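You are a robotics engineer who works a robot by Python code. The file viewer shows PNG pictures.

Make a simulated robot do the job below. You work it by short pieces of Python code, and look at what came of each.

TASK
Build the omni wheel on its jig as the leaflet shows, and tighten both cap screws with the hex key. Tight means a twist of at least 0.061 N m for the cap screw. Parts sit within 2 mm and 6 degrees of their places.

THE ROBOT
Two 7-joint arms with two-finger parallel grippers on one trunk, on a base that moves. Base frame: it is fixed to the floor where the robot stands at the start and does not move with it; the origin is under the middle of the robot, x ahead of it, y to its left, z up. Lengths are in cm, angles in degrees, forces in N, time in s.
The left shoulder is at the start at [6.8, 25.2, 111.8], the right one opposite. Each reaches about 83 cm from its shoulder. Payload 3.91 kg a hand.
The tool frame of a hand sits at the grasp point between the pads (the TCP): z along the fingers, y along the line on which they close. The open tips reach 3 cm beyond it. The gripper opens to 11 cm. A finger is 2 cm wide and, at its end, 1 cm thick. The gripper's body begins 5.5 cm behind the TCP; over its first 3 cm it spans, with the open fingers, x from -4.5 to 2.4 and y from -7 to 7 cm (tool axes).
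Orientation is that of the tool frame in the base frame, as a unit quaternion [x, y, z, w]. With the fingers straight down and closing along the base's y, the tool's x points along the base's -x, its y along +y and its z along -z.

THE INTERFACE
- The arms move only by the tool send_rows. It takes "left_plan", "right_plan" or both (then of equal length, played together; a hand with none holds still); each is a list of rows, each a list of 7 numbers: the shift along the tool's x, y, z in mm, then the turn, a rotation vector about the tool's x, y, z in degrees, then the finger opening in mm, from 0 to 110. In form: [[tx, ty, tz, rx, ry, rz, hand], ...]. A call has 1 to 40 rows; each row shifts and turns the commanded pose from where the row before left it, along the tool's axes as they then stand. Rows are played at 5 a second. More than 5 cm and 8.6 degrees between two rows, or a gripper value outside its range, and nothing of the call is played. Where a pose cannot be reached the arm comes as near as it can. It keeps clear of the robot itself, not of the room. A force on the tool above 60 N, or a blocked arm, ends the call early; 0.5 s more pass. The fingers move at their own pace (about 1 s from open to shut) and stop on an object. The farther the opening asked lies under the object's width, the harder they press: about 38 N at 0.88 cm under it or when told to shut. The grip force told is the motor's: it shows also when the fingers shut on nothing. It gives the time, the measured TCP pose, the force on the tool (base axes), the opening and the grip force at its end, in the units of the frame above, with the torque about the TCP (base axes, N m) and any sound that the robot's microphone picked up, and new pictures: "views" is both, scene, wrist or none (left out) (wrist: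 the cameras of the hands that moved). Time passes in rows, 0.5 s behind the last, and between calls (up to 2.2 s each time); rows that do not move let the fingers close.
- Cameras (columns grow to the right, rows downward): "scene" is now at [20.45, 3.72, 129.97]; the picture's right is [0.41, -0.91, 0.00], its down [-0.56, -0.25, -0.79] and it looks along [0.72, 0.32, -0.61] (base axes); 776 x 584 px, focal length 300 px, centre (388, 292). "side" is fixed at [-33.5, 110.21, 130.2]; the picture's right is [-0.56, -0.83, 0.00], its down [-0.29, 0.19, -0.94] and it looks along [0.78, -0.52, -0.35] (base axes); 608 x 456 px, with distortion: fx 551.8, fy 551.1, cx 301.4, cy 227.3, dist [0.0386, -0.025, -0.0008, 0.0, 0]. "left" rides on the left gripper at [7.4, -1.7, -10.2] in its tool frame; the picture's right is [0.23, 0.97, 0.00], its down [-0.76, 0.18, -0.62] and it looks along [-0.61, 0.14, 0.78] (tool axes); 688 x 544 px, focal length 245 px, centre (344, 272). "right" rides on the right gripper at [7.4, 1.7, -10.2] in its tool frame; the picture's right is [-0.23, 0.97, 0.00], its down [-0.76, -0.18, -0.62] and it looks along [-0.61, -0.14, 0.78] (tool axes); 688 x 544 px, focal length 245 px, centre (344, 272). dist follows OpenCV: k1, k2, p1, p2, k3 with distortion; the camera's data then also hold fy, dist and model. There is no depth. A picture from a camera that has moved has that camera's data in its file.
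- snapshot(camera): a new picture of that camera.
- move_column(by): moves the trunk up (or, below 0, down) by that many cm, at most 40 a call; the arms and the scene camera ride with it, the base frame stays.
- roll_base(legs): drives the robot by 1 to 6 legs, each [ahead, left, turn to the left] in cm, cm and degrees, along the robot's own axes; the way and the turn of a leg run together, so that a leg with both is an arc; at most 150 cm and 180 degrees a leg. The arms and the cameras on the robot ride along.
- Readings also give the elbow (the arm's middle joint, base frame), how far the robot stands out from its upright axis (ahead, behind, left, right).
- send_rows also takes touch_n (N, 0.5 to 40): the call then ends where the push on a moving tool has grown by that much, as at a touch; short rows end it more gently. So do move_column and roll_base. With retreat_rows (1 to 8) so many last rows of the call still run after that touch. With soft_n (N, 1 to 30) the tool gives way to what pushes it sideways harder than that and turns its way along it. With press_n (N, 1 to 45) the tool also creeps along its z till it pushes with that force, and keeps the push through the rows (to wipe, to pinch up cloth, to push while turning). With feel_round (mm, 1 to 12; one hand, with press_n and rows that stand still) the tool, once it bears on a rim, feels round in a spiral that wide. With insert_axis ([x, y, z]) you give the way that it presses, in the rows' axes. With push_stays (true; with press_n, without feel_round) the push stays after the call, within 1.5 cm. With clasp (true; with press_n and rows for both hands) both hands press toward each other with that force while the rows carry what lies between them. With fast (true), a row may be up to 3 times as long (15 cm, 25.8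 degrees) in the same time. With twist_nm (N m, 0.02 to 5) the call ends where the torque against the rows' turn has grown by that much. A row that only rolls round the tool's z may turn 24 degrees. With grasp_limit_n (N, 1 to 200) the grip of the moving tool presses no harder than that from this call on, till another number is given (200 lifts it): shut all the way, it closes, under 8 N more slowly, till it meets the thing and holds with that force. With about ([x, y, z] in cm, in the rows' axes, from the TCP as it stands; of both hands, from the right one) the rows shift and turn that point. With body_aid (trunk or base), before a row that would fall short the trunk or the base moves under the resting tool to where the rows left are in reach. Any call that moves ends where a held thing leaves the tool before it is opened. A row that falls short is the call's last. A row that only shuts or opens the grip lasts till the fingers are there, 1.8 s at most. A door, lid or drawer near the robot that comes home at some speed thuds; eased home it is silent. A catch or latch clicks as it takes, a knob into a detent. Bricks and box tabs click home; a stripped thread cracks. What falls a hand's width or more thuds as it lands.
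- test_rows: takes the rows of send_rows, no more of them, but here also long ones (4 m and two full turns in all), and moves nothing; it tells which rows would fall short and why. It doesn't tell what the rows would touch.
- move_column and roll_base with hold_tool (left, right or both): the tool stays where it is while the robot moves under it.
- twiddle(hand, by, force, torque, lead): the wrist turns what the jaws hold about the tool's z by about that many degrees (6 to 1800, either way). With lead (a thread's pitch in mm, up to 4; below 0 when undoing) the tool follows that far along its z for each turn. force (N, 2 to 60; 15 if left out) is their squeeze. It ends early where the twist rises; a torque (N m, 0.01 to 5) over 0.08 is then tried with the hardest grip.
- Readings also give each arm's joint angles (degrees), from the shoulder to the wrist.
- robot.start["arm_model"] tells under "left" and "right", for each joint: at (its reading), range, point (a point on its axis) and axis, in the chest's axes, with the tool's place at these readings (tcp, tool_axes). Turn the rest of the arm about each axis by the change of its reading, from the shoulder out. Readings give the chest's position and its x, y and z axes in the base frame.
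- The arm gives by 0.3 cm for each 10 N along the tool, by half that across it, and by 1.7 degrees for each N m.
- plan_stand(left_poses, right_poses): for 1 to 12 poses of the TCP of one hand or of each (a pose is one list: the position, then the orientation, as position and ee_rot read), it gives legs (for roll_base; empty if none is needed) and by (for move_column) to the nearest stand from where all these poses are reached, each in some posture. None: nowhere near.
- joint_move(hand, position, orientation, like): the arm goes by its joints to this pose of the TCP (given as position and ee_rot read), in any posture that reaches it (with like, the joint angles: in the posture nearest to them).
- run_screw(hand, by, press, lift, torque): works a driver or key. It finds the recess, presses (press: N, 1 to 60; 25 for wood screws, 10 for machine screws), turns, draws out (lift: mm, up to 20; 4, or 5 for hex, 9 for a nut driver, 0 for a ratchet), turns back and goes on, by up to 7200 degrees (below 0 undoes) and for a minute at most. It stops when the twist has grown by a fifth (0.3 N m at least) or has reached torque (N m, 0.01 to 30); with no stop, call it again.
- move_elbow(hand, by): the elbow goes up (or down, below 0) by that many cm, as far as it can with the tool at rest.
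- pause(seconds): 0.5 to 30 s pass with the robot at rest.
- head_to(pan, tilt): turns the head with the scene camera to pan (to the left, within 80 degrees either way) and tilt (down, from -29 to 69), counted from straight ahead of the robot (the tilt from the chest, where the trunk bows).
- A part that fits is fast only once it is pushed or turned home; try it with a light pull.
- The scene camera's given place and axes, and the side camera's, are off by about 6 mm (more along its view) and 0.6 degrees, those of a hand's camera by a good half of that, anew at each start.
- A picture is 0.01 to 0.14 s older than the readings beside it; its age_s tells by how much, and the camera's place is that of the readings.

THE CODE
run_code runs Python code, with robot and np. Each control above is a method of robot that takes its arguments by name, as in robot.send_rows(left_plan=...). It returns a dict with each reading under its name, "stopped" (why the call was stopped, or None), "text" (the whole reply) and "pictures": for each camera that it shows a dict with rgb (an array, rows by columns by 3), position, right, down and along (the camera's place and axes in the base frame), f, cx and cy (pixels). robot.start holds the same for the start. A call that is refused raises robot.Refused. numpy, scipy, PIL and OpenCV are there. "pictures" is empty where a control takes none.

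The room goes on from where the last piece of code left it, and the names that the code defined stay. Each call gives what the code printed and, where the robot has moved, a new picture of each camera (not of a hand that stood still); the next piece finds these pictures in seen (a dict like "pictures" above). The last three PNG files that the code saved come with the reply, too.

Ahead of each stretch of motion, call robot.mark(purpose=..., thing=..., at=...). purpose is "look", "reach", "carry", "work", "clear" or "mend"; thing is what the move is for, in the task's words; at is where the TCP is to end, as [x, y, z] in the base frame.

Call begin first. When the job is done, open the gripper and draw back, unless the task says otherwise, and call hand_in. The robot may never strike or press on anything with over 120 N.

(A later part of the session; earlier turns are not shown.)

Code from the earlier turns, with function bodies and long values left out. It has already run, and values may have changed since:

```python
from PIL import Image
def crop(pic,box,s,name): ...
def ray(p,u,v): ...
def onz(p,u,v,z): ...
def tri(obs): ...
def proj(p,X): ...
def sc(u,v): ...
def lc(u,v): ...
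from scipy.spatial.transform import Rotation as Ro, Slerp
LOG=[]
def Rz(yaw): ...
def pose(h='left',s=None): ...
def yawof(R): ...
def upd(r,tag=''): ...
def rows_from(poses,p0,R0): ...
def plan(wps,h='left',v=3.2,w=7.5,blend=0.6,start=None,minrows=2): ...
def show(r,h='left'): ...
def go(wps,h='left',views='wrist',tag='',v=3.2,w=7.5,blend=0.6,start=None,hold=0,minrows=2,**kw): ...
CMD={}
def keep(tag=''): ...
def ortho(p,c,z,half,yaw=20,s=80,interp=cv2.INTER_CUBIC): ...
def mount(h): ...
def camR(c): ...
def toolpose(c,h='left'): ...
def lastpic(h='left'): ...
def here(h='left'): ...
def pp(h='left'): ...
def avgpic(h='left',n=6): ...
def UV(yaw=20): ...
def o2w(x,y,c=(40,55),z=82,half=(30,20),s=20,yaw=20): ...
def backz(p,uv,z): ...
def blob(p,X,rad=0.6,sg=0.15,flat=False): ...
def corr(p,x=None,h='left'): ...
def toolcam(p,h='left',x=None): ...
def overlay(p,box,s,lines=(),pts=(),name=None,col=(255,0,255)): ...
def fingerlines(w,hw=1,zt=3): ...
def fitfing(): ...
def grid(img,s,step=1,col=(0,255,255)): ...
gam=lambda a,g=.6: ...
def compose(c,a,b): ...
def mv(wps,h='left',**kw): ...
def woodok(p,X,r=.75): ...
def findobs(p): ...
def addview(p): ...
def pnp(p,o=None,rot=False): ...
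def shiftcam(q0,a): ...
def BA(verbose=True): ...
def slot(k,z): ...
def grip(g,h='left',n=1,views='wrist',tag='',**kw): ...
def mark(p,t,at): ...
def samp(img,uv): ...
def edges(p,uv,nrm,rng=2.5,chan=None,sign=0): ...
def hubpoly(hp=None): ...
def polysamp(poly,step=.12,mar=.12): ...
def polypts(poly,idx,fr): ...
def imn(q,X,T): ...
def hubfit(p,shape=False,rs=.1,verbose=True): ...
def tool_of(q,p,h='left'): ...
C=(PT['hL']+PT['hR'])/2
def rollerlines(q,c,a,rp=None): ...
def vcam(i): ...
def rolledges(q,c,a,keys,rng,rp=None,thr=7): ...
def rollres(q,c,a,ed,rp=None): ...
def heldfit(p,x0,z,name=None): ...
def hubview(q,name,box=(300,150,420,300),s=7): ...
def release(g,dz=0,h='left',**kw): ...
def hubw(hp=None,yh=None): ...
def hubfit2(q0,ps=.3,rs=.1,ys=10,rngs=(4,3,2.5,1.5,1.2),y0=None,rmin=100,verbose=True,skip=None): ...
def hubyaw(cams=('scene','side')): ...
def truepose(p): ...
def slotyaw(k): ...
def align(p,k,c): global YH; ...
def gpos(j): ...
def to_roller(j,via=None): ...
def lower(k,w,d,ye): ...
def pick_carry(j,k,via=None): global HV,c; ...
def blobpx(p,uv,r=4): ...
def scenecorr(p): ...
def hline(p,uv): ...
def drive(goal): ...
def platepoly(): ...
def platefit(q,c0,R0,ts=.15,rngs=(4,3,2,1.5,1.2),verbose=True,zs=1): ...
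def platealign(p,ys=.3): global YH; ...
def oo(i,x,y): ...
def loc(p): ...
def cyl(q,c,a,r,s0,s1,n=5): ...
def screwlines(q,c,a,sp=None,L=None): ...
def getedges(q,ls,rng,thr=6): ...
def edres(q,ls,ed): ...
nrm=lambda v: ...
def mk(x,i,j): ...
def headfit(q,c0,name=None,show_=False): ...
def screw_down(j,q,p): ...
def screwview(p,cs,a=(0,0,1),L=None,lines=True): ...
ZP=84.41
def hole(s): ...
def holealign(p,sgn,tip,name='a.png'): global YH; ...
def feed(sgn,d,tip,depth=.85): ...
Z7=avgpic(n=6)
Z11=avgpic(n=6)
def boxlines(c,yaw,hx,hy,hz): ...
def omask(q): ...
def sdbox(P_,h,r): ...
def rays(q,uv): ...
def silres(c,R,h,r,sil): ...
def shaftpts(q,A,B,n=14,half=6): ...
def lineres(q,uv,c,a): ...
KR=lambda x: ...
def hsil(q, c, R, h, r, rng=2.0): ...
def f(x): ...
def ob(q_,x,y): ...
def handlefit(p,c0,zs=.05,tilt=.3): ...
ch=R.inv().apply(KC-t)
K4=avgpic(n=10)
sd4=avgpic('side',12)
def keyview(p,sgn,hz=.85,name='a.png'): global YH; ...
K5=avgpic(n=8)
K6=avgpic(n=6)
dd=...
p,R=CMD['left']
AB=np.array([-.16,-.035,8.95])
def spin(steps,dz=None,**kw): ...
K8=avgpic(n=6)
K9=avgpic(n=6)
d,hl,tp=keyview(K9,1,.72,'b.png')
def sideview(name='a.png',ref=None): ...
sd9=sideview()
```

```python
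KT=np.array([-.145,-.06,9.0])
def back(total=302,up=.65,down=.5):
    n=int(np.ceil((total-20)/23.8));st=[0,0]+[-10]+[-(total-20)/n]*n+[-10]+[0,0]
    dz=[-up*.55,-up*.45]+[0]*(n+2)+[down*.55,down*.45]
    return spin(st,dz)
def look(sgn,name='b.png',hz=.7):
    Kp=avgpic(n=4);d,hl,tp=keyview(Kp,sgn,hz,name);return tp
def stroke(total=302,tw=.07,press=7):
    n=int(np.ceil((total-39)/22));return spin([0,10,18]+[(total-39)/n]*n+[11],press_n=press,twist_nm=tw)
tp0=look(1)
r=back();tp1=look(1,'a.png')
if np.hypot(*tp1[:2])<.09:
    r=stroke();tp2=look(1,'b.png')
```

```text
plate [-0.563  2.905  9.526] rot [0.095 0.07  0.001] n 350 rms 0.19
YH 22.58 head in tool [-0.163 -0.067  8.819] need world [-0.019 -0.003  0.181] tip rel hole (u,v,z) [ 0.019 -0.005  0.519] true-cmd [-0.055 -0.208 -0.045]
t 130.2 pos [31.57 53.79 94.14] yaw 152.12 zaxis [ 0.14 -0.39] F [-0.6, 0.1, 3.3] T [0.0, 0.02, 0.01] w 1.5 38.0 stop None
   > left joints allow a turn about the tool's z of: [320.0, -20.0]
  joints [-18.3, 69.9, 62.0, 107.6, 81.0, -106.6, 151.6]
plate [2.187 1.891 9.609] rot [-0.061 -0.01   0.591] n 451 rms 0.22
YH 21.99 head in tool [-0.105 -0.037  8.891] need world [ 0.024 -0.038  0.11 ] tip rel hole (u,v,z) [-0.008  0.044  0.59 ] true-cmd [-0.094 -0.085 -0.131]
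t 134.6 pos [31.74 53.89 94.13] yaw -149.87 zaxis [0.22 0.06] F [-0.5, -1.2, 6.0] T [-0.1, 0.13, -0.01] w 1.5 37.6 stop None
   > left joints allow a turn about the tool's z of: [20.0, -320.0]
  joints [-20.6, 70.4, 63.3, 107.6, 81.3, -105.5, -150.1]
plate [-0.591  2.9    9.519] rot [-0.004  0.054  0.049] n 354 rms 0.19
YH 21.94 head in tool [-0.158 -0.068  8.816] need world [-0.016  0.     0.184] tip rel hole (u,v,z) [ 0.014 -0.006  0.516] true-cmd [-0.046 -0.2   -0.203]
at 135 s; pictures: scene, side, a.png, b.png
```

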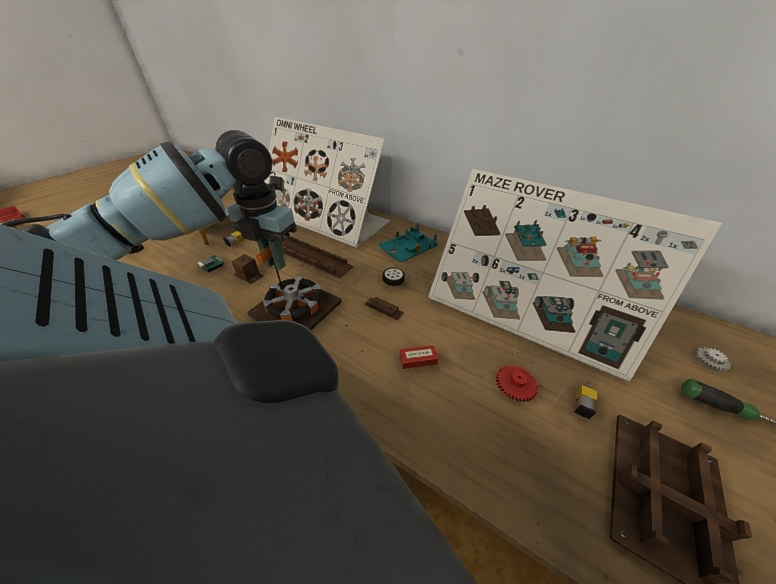

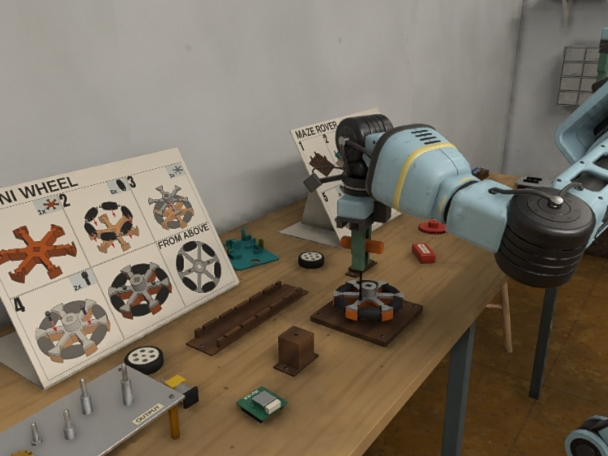

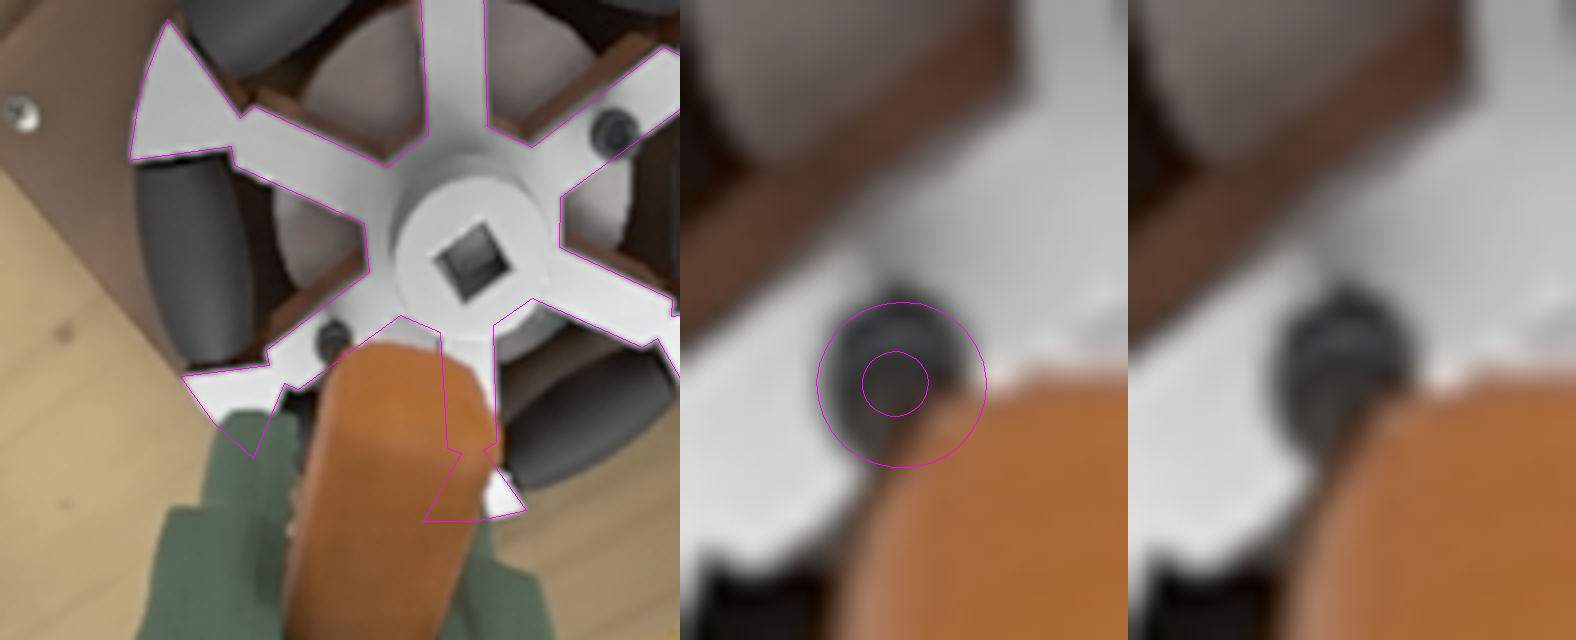

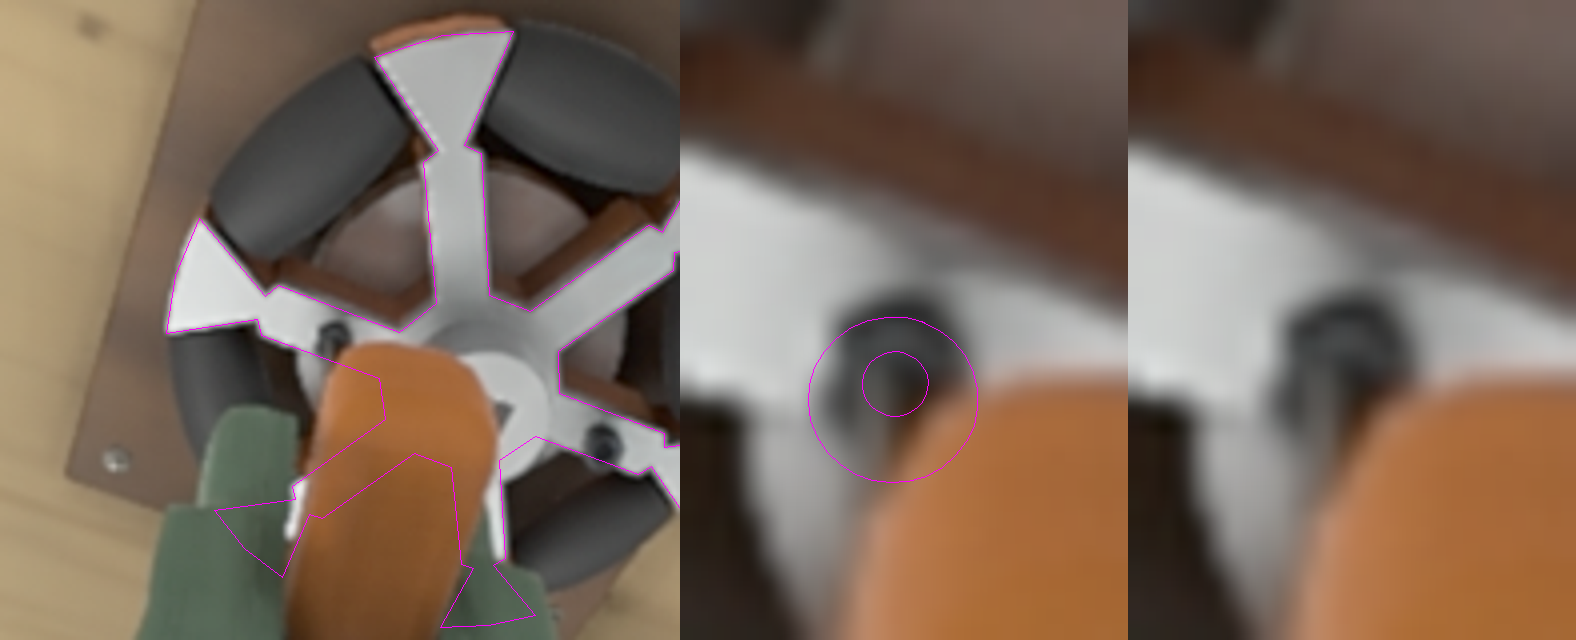

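```python
K10=avgpic(n=10)
sp_=[e for e in LOG if e['cam']=='left' and e['tag'] in('k1','k2','spin')]
for e in sp_:
    p=e['pic'];q_=loc(p);t,R=tool_of(q_,p);print('   ',e['tag'],'cam z %.3f'%toolpose(p)[0][2],'tip',t+R.apply(KT),'yaw %.0f'%yawof(R),e['st']['left_force'])
sd10=sideview('a.png',sd9)
np.set_printoptions(precision=0)
for s_ in(sd4,sd9,sd10): print(s_['rgb'][292:305,357:365].mean(2).T[[1,2,3,4,5]]);print()
np.set_printoptions(precision=3)
# head heights from views without the key in front
def platecam(p,yh):
    tc=toolcam(p);t,R=toolpose(p);c_,R_=platefit(tc,R.inv().apply(np.r_[C[:2],ZP]-t),R.inv()*Ro.from_euler('z',yh,degrees=True),ts=.15,verbose=False)
    q=dict(tc);Ri=R_.inv();q['position']=Ri.apply(tc['position']-c_)
    for k in('right','down','along'): q[k]=Ri.apply(tc[k])
    return q
pcs=[(platecam(Z7,21.8),1),(platecam(K4,22.3),1),(platecam(K5,22.3),1),(platecam(K10,22),1),(platecam(Z11,22.3),-1),(platecam(K5,22.3),-1),(platecam(K8,22.4),-1),(platecam(K10,22),-1)]
ims=[np.asarray(grid(gam(ortho(q_,(0,3*s_),.8,.9,yaw=0,s=200)),200,.2)) for q_,s_ in pcs]
for q_,s_ in pcs: print((q_['position']-[0,3*s_,.8])[:2]/(q_['position'][2]-.8))
Image.fromarray(np.vstack([np.hstack(ims[:4]),np.hstack(ims[4:])])).save('b.png')
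```

```text
loc [-0.078 -0.073  0.077 -0.038  0.01  -0.048] 4 rms 0.02
    k1 cam z 94.315 tip [31.716 53.682 85.392] yaw 150 [0.1, -0.3, 0.5]
loc [ 0.085 -0.137  0.001 -0.101  0.051 -0.051] 4 rms 0.07
    k2 cam z 94.039 tip [31.684 53.642 85.041] yaw 150 [0.1, 0.1, -0.5]
loc [-0.072 -0.054  0.05  -0.025 -0.045  0.241] 2 rms 0.04
    spin cam z 93.968 tip [31.7   53.628 85.014] yaw 78 [-0.9, -1.6, 5.3]
loc [ 0.032 -0.149  0.011 -0.12  -0.038  0.044] 5 rms 0.05
    spin cam z 93.949 tip [31.669 53.65  84.966] yaw -150 [-1.0, 0.7, 7.1]
loc [ 0.05  -0.066  0.021 -0.096  0.019  0.024] 4 rms 0.07
    spin cam z 94.025 tip [31.663 53.705 85.045] yaw 152 [-0.6, 0.1, 3.3]
loc [ 0.047 -0.153  0.033 -0.009  0.028  0.039] 6 rms 0.07
    spin cam z 93.926 tip [31.688 53.661 84.962] yaw -150 [-0.5, -1.2, 6.0]
[[ 94. 101.  96.  66.  41.  24.  20.  44.  74.  92.  90.  86.  71.]
 [ 94.  95.  91.  68.  33.  21.  15.  20.  40.  78.  89.  83.  68.]
 [ 75.  77.  78.  52.  20.  28.  20.  25.  36.  63.  81.  67.  47.]
 [ 58.  59.  59.  41.  28.  33.  27.  40.  48.  57.  65.  50.  42.]
 [ 60.  59.  58.  52.  47.  45.  45.  58.  58.  59.  49.  43.  41.]]

[[ 79. 100.  95.  66.  37.  17.  11.  35.  75.  88.  83.  83.  68.]
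 [ 44.  49.  46.  31.  15.   9.   7.  12.  34.  68.  83.  83.  68.]
 [  9.   9.  10.   6.   4.  17.  14.  11.  23.  49.  72.  65.  49.]
 [ 20.  23.  26.  27.  17.  22.  15.  16.  34.  53.  61.  49.  41.]
 [ 42.  43.  43.  42.  34.  37.  36.  39.  50.  57.  51.  44.  40.]]

[[ 82. 100.  95.  67.  40.  25.  17.  41.  71.  84.  85.  86.  78.]
 [ 45.  49.  39.  22.  13.  22.  13.  15.  36.  73.  83.  80.  72.]
 [ 10.   9.   6.   2.   2.  17.  15.  16.  35.  59.  74.  64.  48.]
 [ 25.  26.  28.  25.  15.  16.  16.  27.  48.  59.  59.  49.  42.]
 [ 47.  46.  47.  45.  38.  39.  40.  47.  59.  66.  50.  44.  40.]]

[ 0.123 -0.575]
[0.262 0.204]
[ 0.284 -0.24 ]
[0.366 0.143]
[ 0.118 -0.585]
[0.284 0.071]
[-0.141 -0.034]
[0.366 0.47 ]
at 135 s; pictures: a.png, b.png
```

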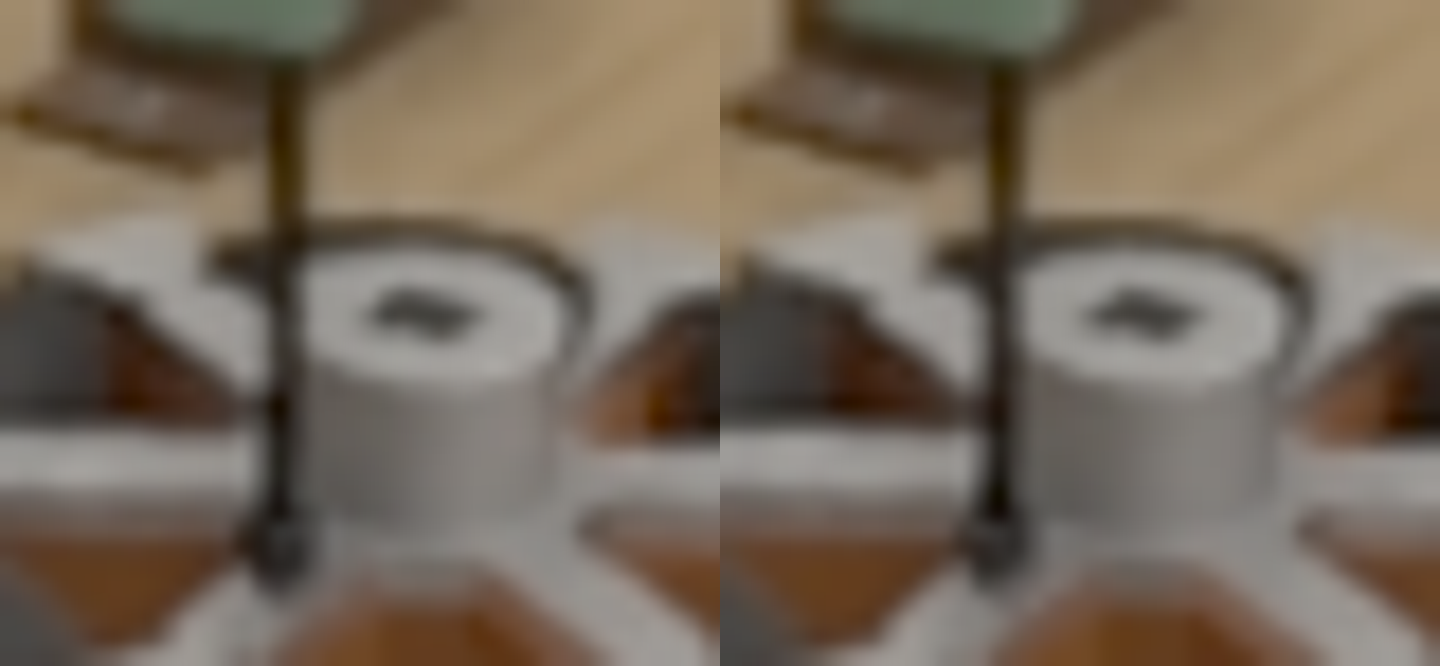

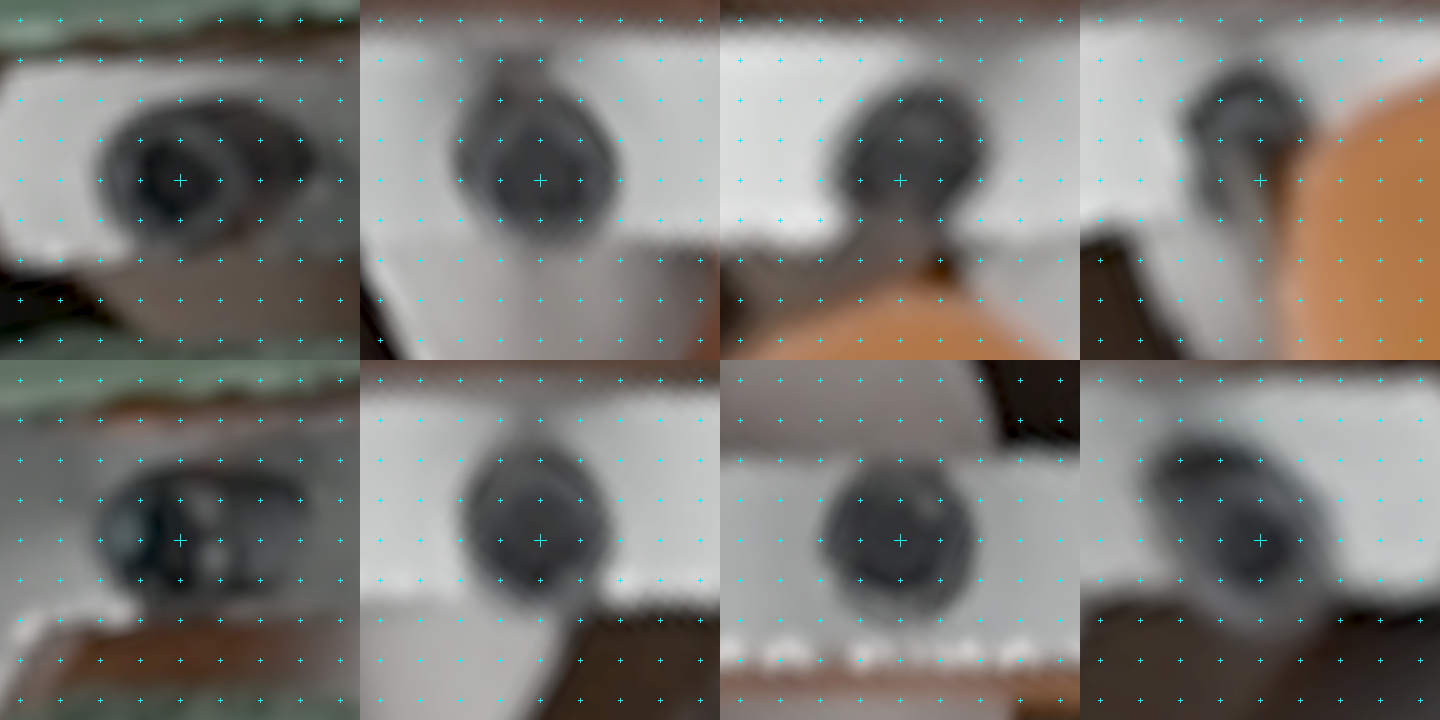

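```python
r=spin([0,0,0],[-.3,-.35,-.25])
K11=avgpic(n=10);d,hl,tp=keyview(K11,1,.75,'b.png');sd11=sideview('a.png')
np.set_printoptions(precision=0)
for s_ in(sd4,sd11): print(s_['rgb'][288:305,357:365].mean(2).T[[1,2,3,4,5]]);print()
np.set_printoptions(precision=3)
```

```text
t 135.5 pos [31.73 53.77 94.6 ] yaw -149.98 zaxis [0.3 0.2] F [-0.1, -0.4, -0.5] T [0.0, 0.0, 0.0] w 1.5 38.3 stop None
   > left joints allow a turn about the tool's z of: [20.0, -320.0]
  joints [-20.3, 70.4, 64.0, 107.8, 81.4, -106.4, -150.1]
plate [-0.578  2.926 10.028] rot [0.066 0.074 0.079] n 353 rms 0.21
YH 21.86 head in tool [-0.148 -0.042  9.275] need world [ 0.007 -0.016 -0.275] tip rel hole (u,v,z) [-0.     0.018  1.025] true-cmd [-0.061 -0.197 -0.59 ]
[[101.  63.  26.  41.  94. 101.  96.  66.  41.  24.  20.  44.  74.  92.  90.  86.  71.]
 [103.  89.  51.  72.  94.  95.  91.  68.  33.  21.  15.  20.  40.  78.  89.  83.  68.]
 [ 81.  80.  68.  75.  75.  77.  78.  52.  20.  28.  20.  25.  36.  63.  81.  67.  47.]
 [ 57.  59.  58.  59.  58.  59.  59.  41.  28.  33.  27.  40.  48.  57.  65.  50.  42.]
 [ 63.  60.  62.  61.  60.  59.  58.  52.  47.  45.  45.  58.  58.  59.  49.  43.  41.]]

[[102.  57.  28.  34.  86. 101.  95.  64.  37.  23.  19.  41.  67.  82.  84.  84.  76.]
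 [ 61.  39.  18.  19.  47.  47.  39.  37.  27.  18.  12.  15.  34.  70.  82.  81.  74.]
 [ 13.   9.   5.   4.  10.   7.   5.   7.   7.  20.  22.  25.  36.  60.  74.  63.  49.]
 [ 20.  20.  21.  22.  23.  24.  25.  22.  15.  28.  28.  38.  50.  61.  64.  51.  42.]
 [ 46.  43.  43.  44.  44.  44.  44.  44.  42.  43.  40.  49.  60.  67.  54.  45.  38.]]
at 136 s; pictures: scene, left, side, b.png, a.png
```

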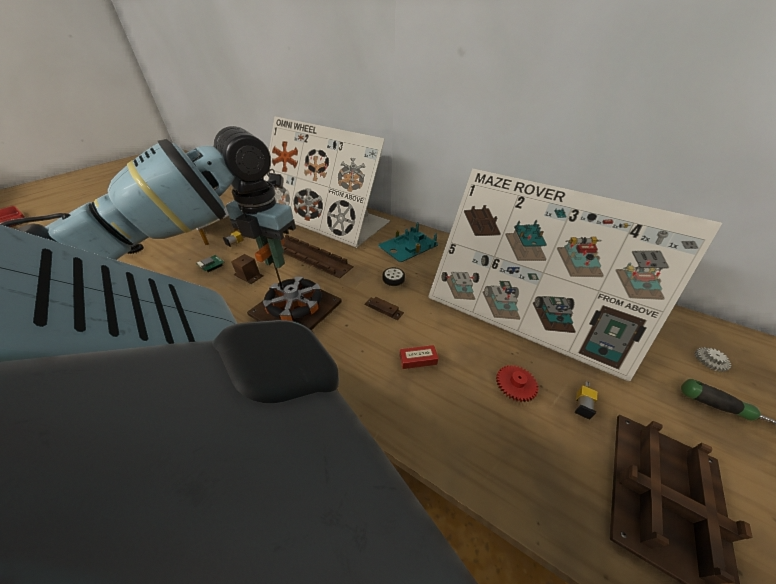

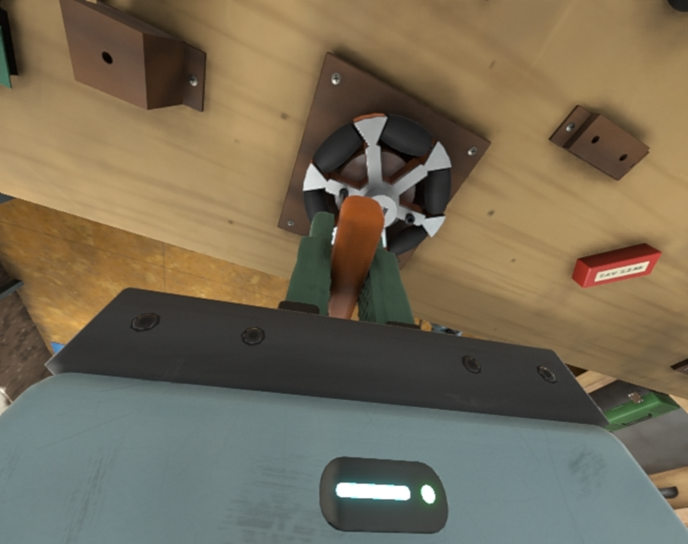

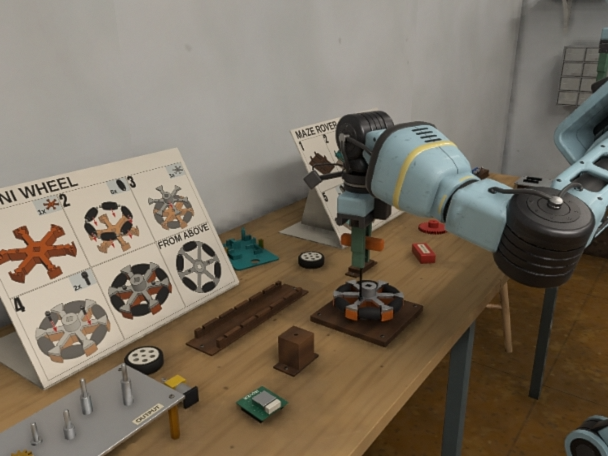

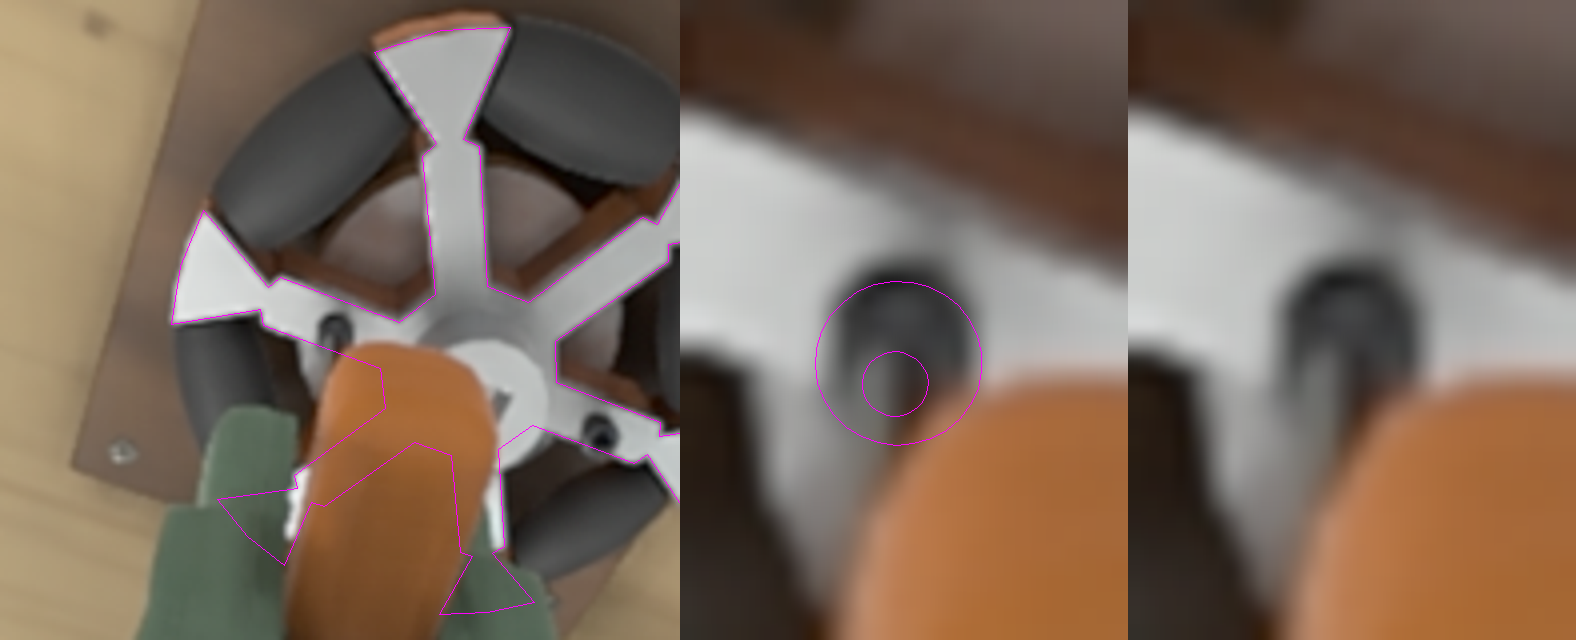

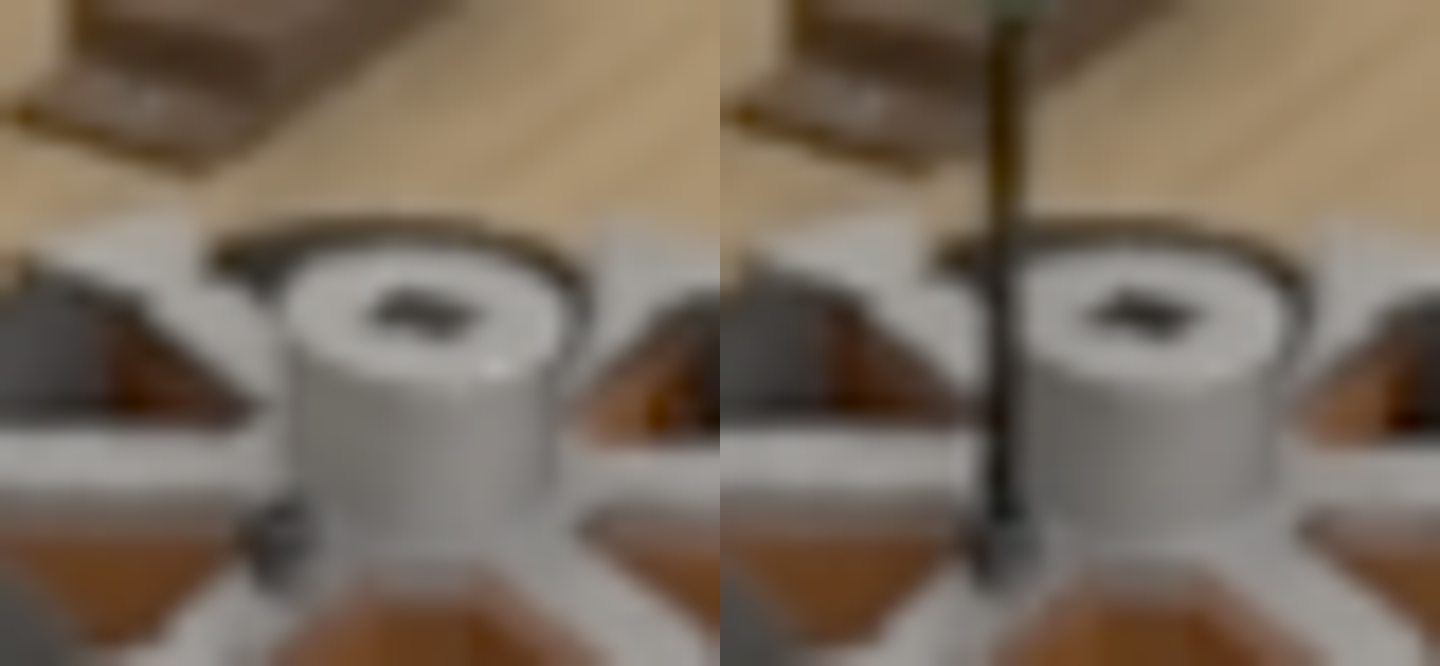

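```python
n=12;r=spin([-10]+[-282/n]*n+[-10,0,0],[-.1]+[0]*(n+1)+[.38,.3]);tp1=look(1,'a.png')
if np.hypot(*tp1[:2])<.09:
    r=stroke();tp2=look(1,'b.png')
```

```text
t 139.0 pos [31.75 53.78 94.15] yaw 151.98 zaxis [0.25 0.06] F [0.5, -1.0, -0.6] T [-0.04, -0.03, 0.03] w 1.5 38.2 stop None
   > left joints allow a turn about the tool's z of: [320.0, -20.0]
  joints [-17.4, 69.6, 61.3, 108.0, 80.4, -106.9, 151.7]
plate [2.159 1.895 9.549] rot [-0.053 -0.051 -0.117] n 448 rms 0.21
YH 21.98 head in tool [-0.133 -0.038  8.843] need world [-0.    -0.025  0.157] tip rel hole (u,v,z) [0.01  0.023 0.543] true-cmd [-0.066 -0.145 -0.497]
t 143.4 pos [31.81 53.86 93.95] yaw -150.09 zaxis [ 0.14 -0.08] F [-0.7, -0.8, 5.5] T [-0.05, 0.08, -0.01] w 1.5 37.6 stop None
   > left joints allow a turn about the tool's z of: [20.0, -320.0]
  joints [-20.4, 70.3, 62.9, 107.5, 81.2, -105.4, -150.5]
plate [-0.572  2.902  9.459] rot [0.022 0.078 0.095] n 349 rms 0.19
YH 21.88 head in tool [-0.153 -0.068  8.754] need world [-0.012  0.002  0.246] tip rel hole (u,v,z) [ 0.01  -0.007  0.454] true-cmd [-0.033 -0.197 -0.584]
at 143 s; pictures: scene, left, side, a.png, b.png
```

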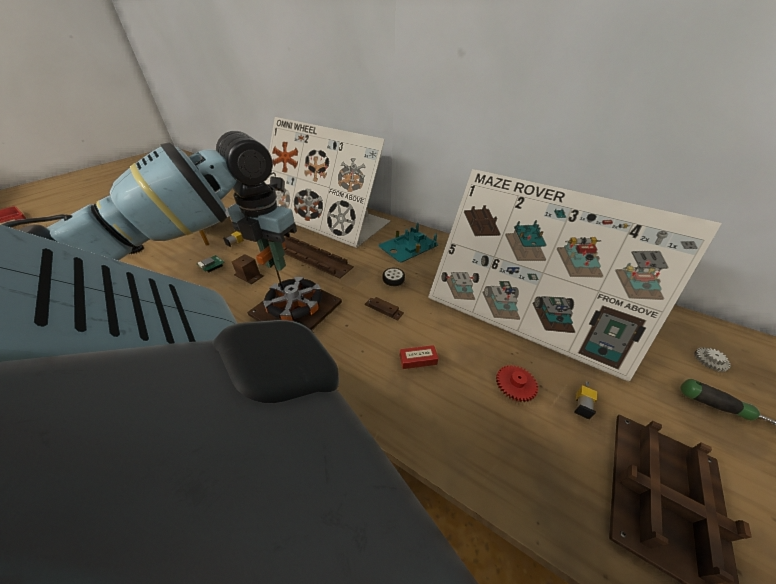

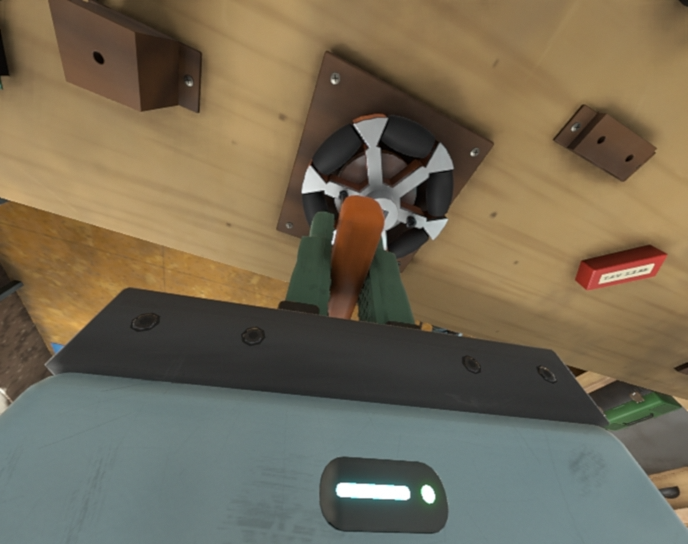

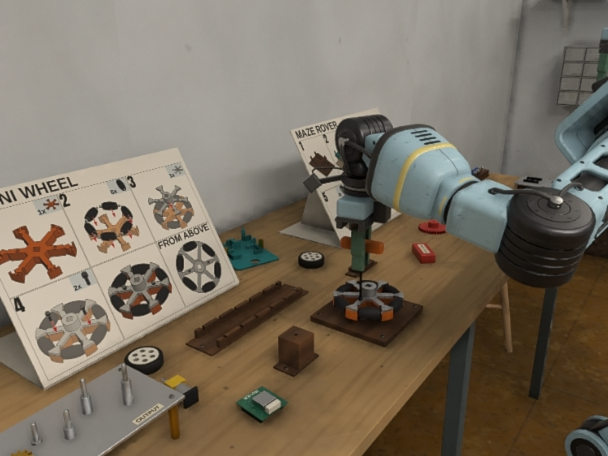

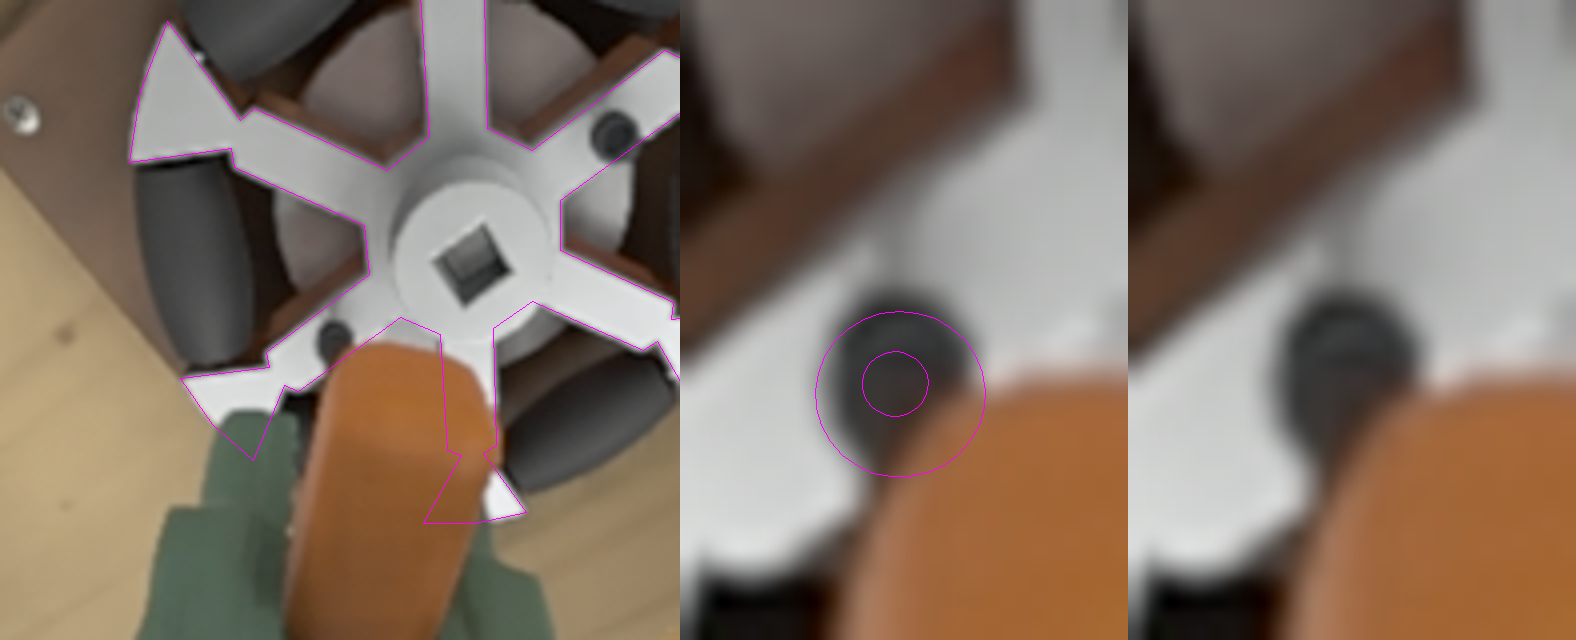

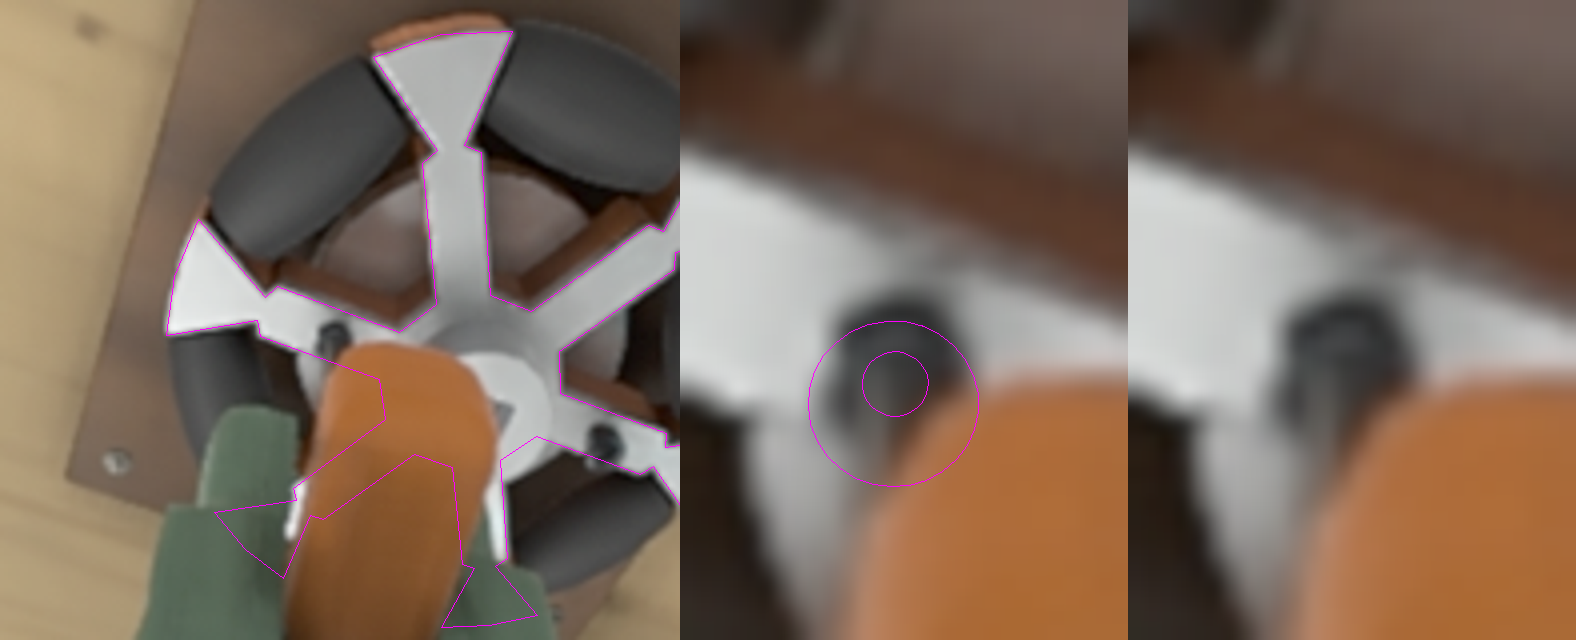

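```python
def cycle(sgn,last,rate=22,tw=.07):
    back(302,1.0,.68);tp1=look(sgn,'a.png')
    if np.hypot(*tp1[:2])>.1: print('OFF');return None,tp1
    if rate>=20: r=stroke(tw=tw)
    else:
        n=int(np.ceil(302/rate));r=spin([0]+[302/n]*n,press_n=7,twist_nm=tw)
    tp2=look(sgn,'b.png');print('=== advance %.3f'%(last-tp2[2]));return r,tp2
for i in range(2):
    last=tp2[2];r,tp2=cycle(1,last)
    if r is None or r['stopped'] or last-tp2[2]<.03: break
```

```text
t 147.2 pos [31.77 53.7  94.01] yaw 151.87 zaxis [ 0.17 -0.28] F [0.8, -0.3, 1.1] T [0.05, -0.08, 0.01] w 1.5 38.0 stop None
   > left joints allow a turn about the tool's z of: [320.0, -20.0]
  joints [-16.5, 69.4, 60.7, 107.7, 80.3, -107.1, 151.3]
plate [2.136 1.911 9.486] rot [-0.056 -0.065  0.626] n 445 rms 0.21
YH 21.26 head in tool [-0.134 -0.042  8.763] need world [-0.    -0.02   0.237] tip rel hole (u,v,z) [0.008 0.018 0.463] true-cmd [-0.052 -0.09  -0.896]
t 151.5 pos [31.73 53.87 93.89] yaw -149.73 zaxis [ 0.31 -0.27] F [0.7, 0.5, 5.3] T [-0.04, 0.03, 0.0] w 1.5 38.3 stop None
   > left joints allow a turn about the tool's z of: [20.0, -320.0]
  joints [-20.0, 70.1, 62.7, 107.4, 81.1, -105.4, -150.4]
plate [-0.609  2.911  9.405] rot [0.028 0.085 0.001] n 349 rms 0.19
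YH 21.26 head in tool [-0.144 -0.05   8.692] need world [ 0.004 -0.008  0.308] tip rel hole (u,v,z) [-0.001  0.009  0.392] true-cmd [-0.051 -0.16  -0.966]
=== advance 0.063
t 155.4 pos [31.81 53.72 93.92] yaw 151.76 zaxis [ 0.36 -0.45] F [1.4, -0.6, 1.9] T [-0.09, -0.07, 0.0] w 1.5 38.0 stop None
   > left joints allow a turn about the tool's z of: [320.0, -20.0]
  joints [-16.4, 69.3, 60.8, 107.7, 80.4, -107.2, 151.1]
plate [2.143 1.9   9.5  ] rot [-0.086 -0.027 -0.183] n 443 rms 0.20
YH 21.44 head in tool [-0.137 -0.04   8.771] need world [-0.004 -0.019  0.229] tip rel hole (u,v,z) [0.011 0.017 0.471] true-cmd [-0.069 -0.071 -1.21 ]
t 159.7 pos [31.71 53.85 93.84] yaw -150.09 zaxis [0.22 0.06] F [-0.4, 1.1, 6.3] T [0.02, 0.09, 0.0] w 1.5 37.8 stop None
   > left joints allow a turn about the tool's z of: [20.0, -320.0]
  joints [-20.1, 70.1, 62.7, 107.5, 81.0, -105.4, -150.6]
plate [-0.595  2.919  9.333] rot [-0.03   0.035  0.13 ] n 352 rms 0.19
YH 21.31 head in tool [-0.15  -0.047  8.63 ] need world [ 0.001 -0.014  0.37 ] tip rel hole (u,v,z) [0.004 0.013 0.33 ] true-cmd [-0.014 -0.165 -1.351]
=== advance 0.062
at 160 s; pictures: scene, side, a.png, b.png
```

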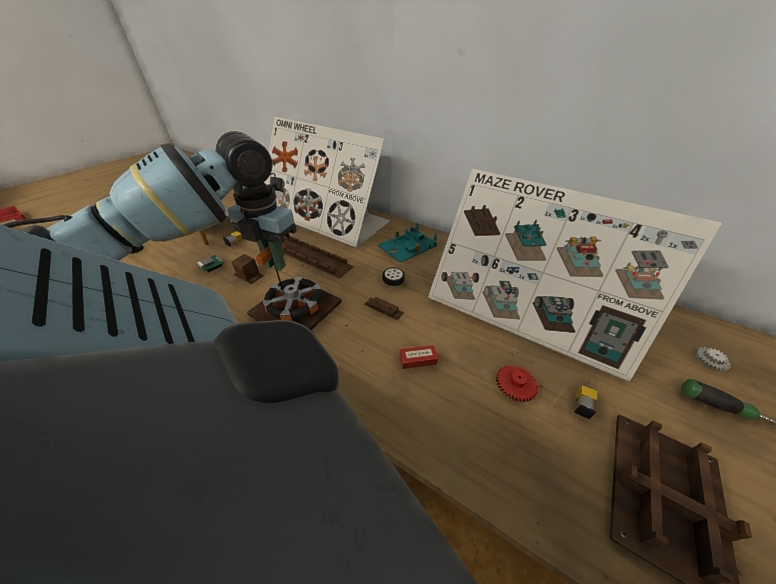

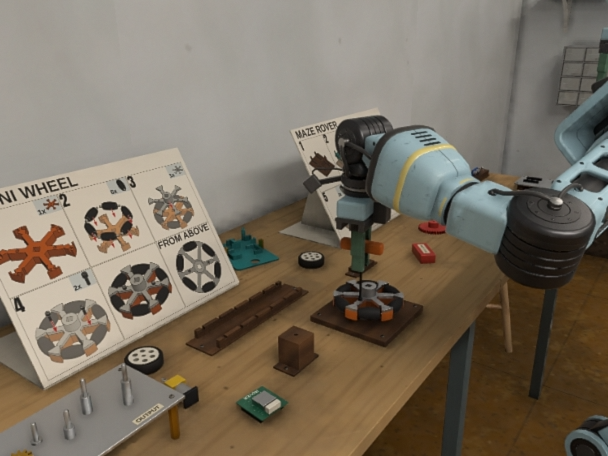

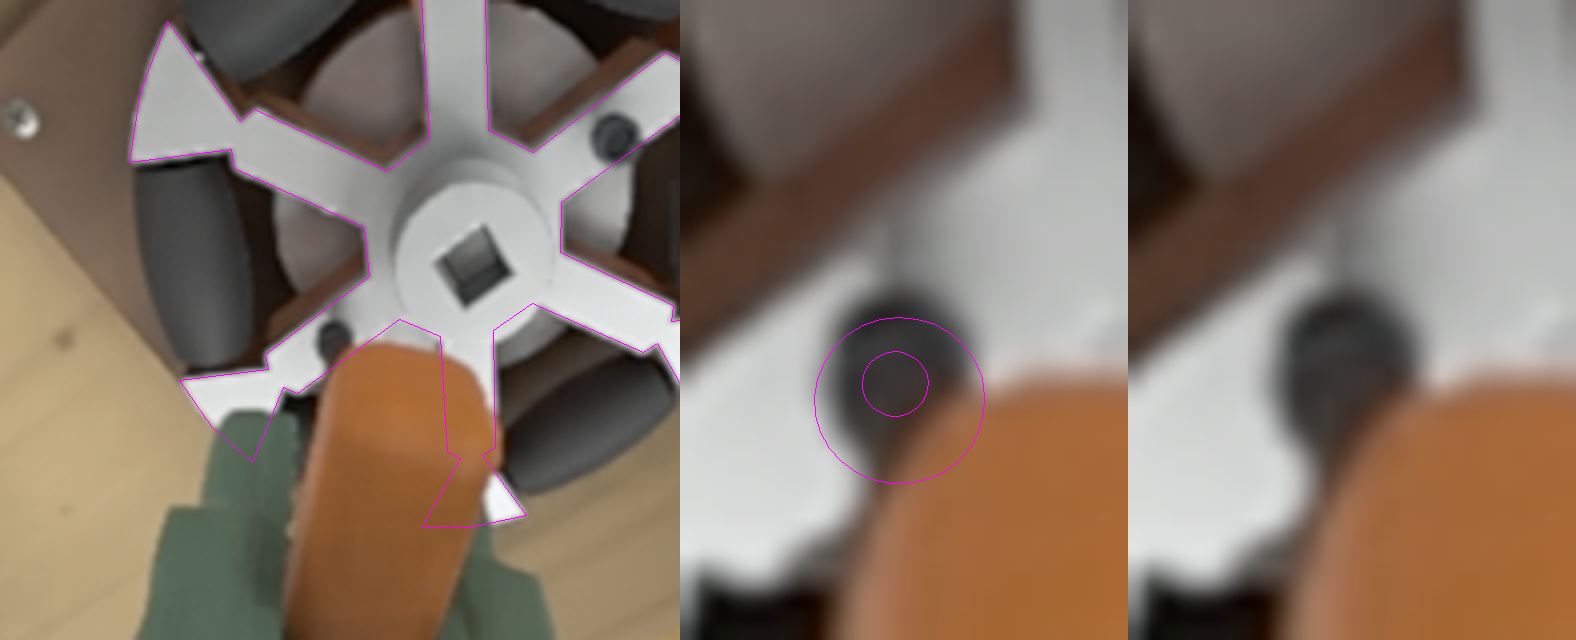

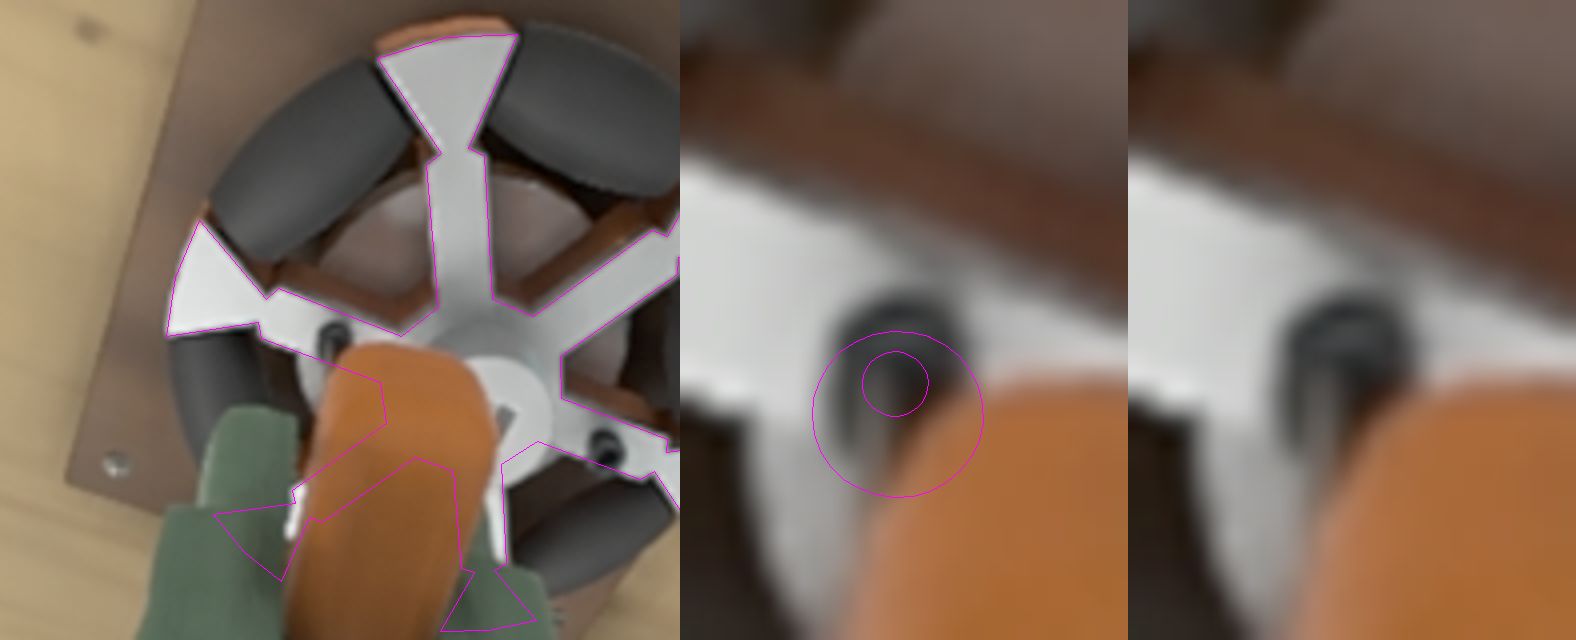

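```python
last=tp2[2];r,tp2=cycle(1,last,rate=9,tw=.06)
```

```text
t 163.7 pos [31.71 53.71 93.84] yaw 151.87 zaxis [ 0.22 -0.06] F [0.5, -0.3, 0.3] T [-0.01, -0.11, 0.05] w 1.5 38.2 stop None
   > left joints allow a turn about the tool's z of: [320.0, -20.0]
  joints [-17.6, 69.6, 61.4, 107.9, 80.4, -106.7, 151.5]
plate [2.15  1.895 9.391] rot [-0.034 -0.021 -0.349] n 452 rms 0.22
YH 21.66 head in tool [-0.138 -0.042  8.68 ] need world [-0.003 -0.018  0.32 ] tip rel hole (u,v,z) [0.01  0.016 0.38 ] true-cmd [-0.064 -0.135 -1.62 ]
t 171.2 pos [31.83 53.91 93.72] yaw -150.09 zaxis [-0.06  0.22] F [0.1, -0.3, 7.4] T [-0.06, 0.09, 0.01] w 1.5 38.4 stop None
   > left joints allow a turn about the tool's z of: [20.0, -320.0]
  joints [-20.6, 70.3, 62.9, 107.6, 81.0, -105.2, -150.4]
plate [-0.585  2.91   9.254] rot [0.006 0.023 0.073] n 344 rms 0.19
YH 21.59 head in tool [-0.152 -0.06   8.56 ] need world [-0.007 -0.004  0.44 ] tip rel hole (u,v,z) [0.008 0.002 0.26 ] true-cmd [ 0.008 -0.201 -1.74 ]
=== advance 0.070
at 171 s; pictures: scene, side, a.png, b.png
```

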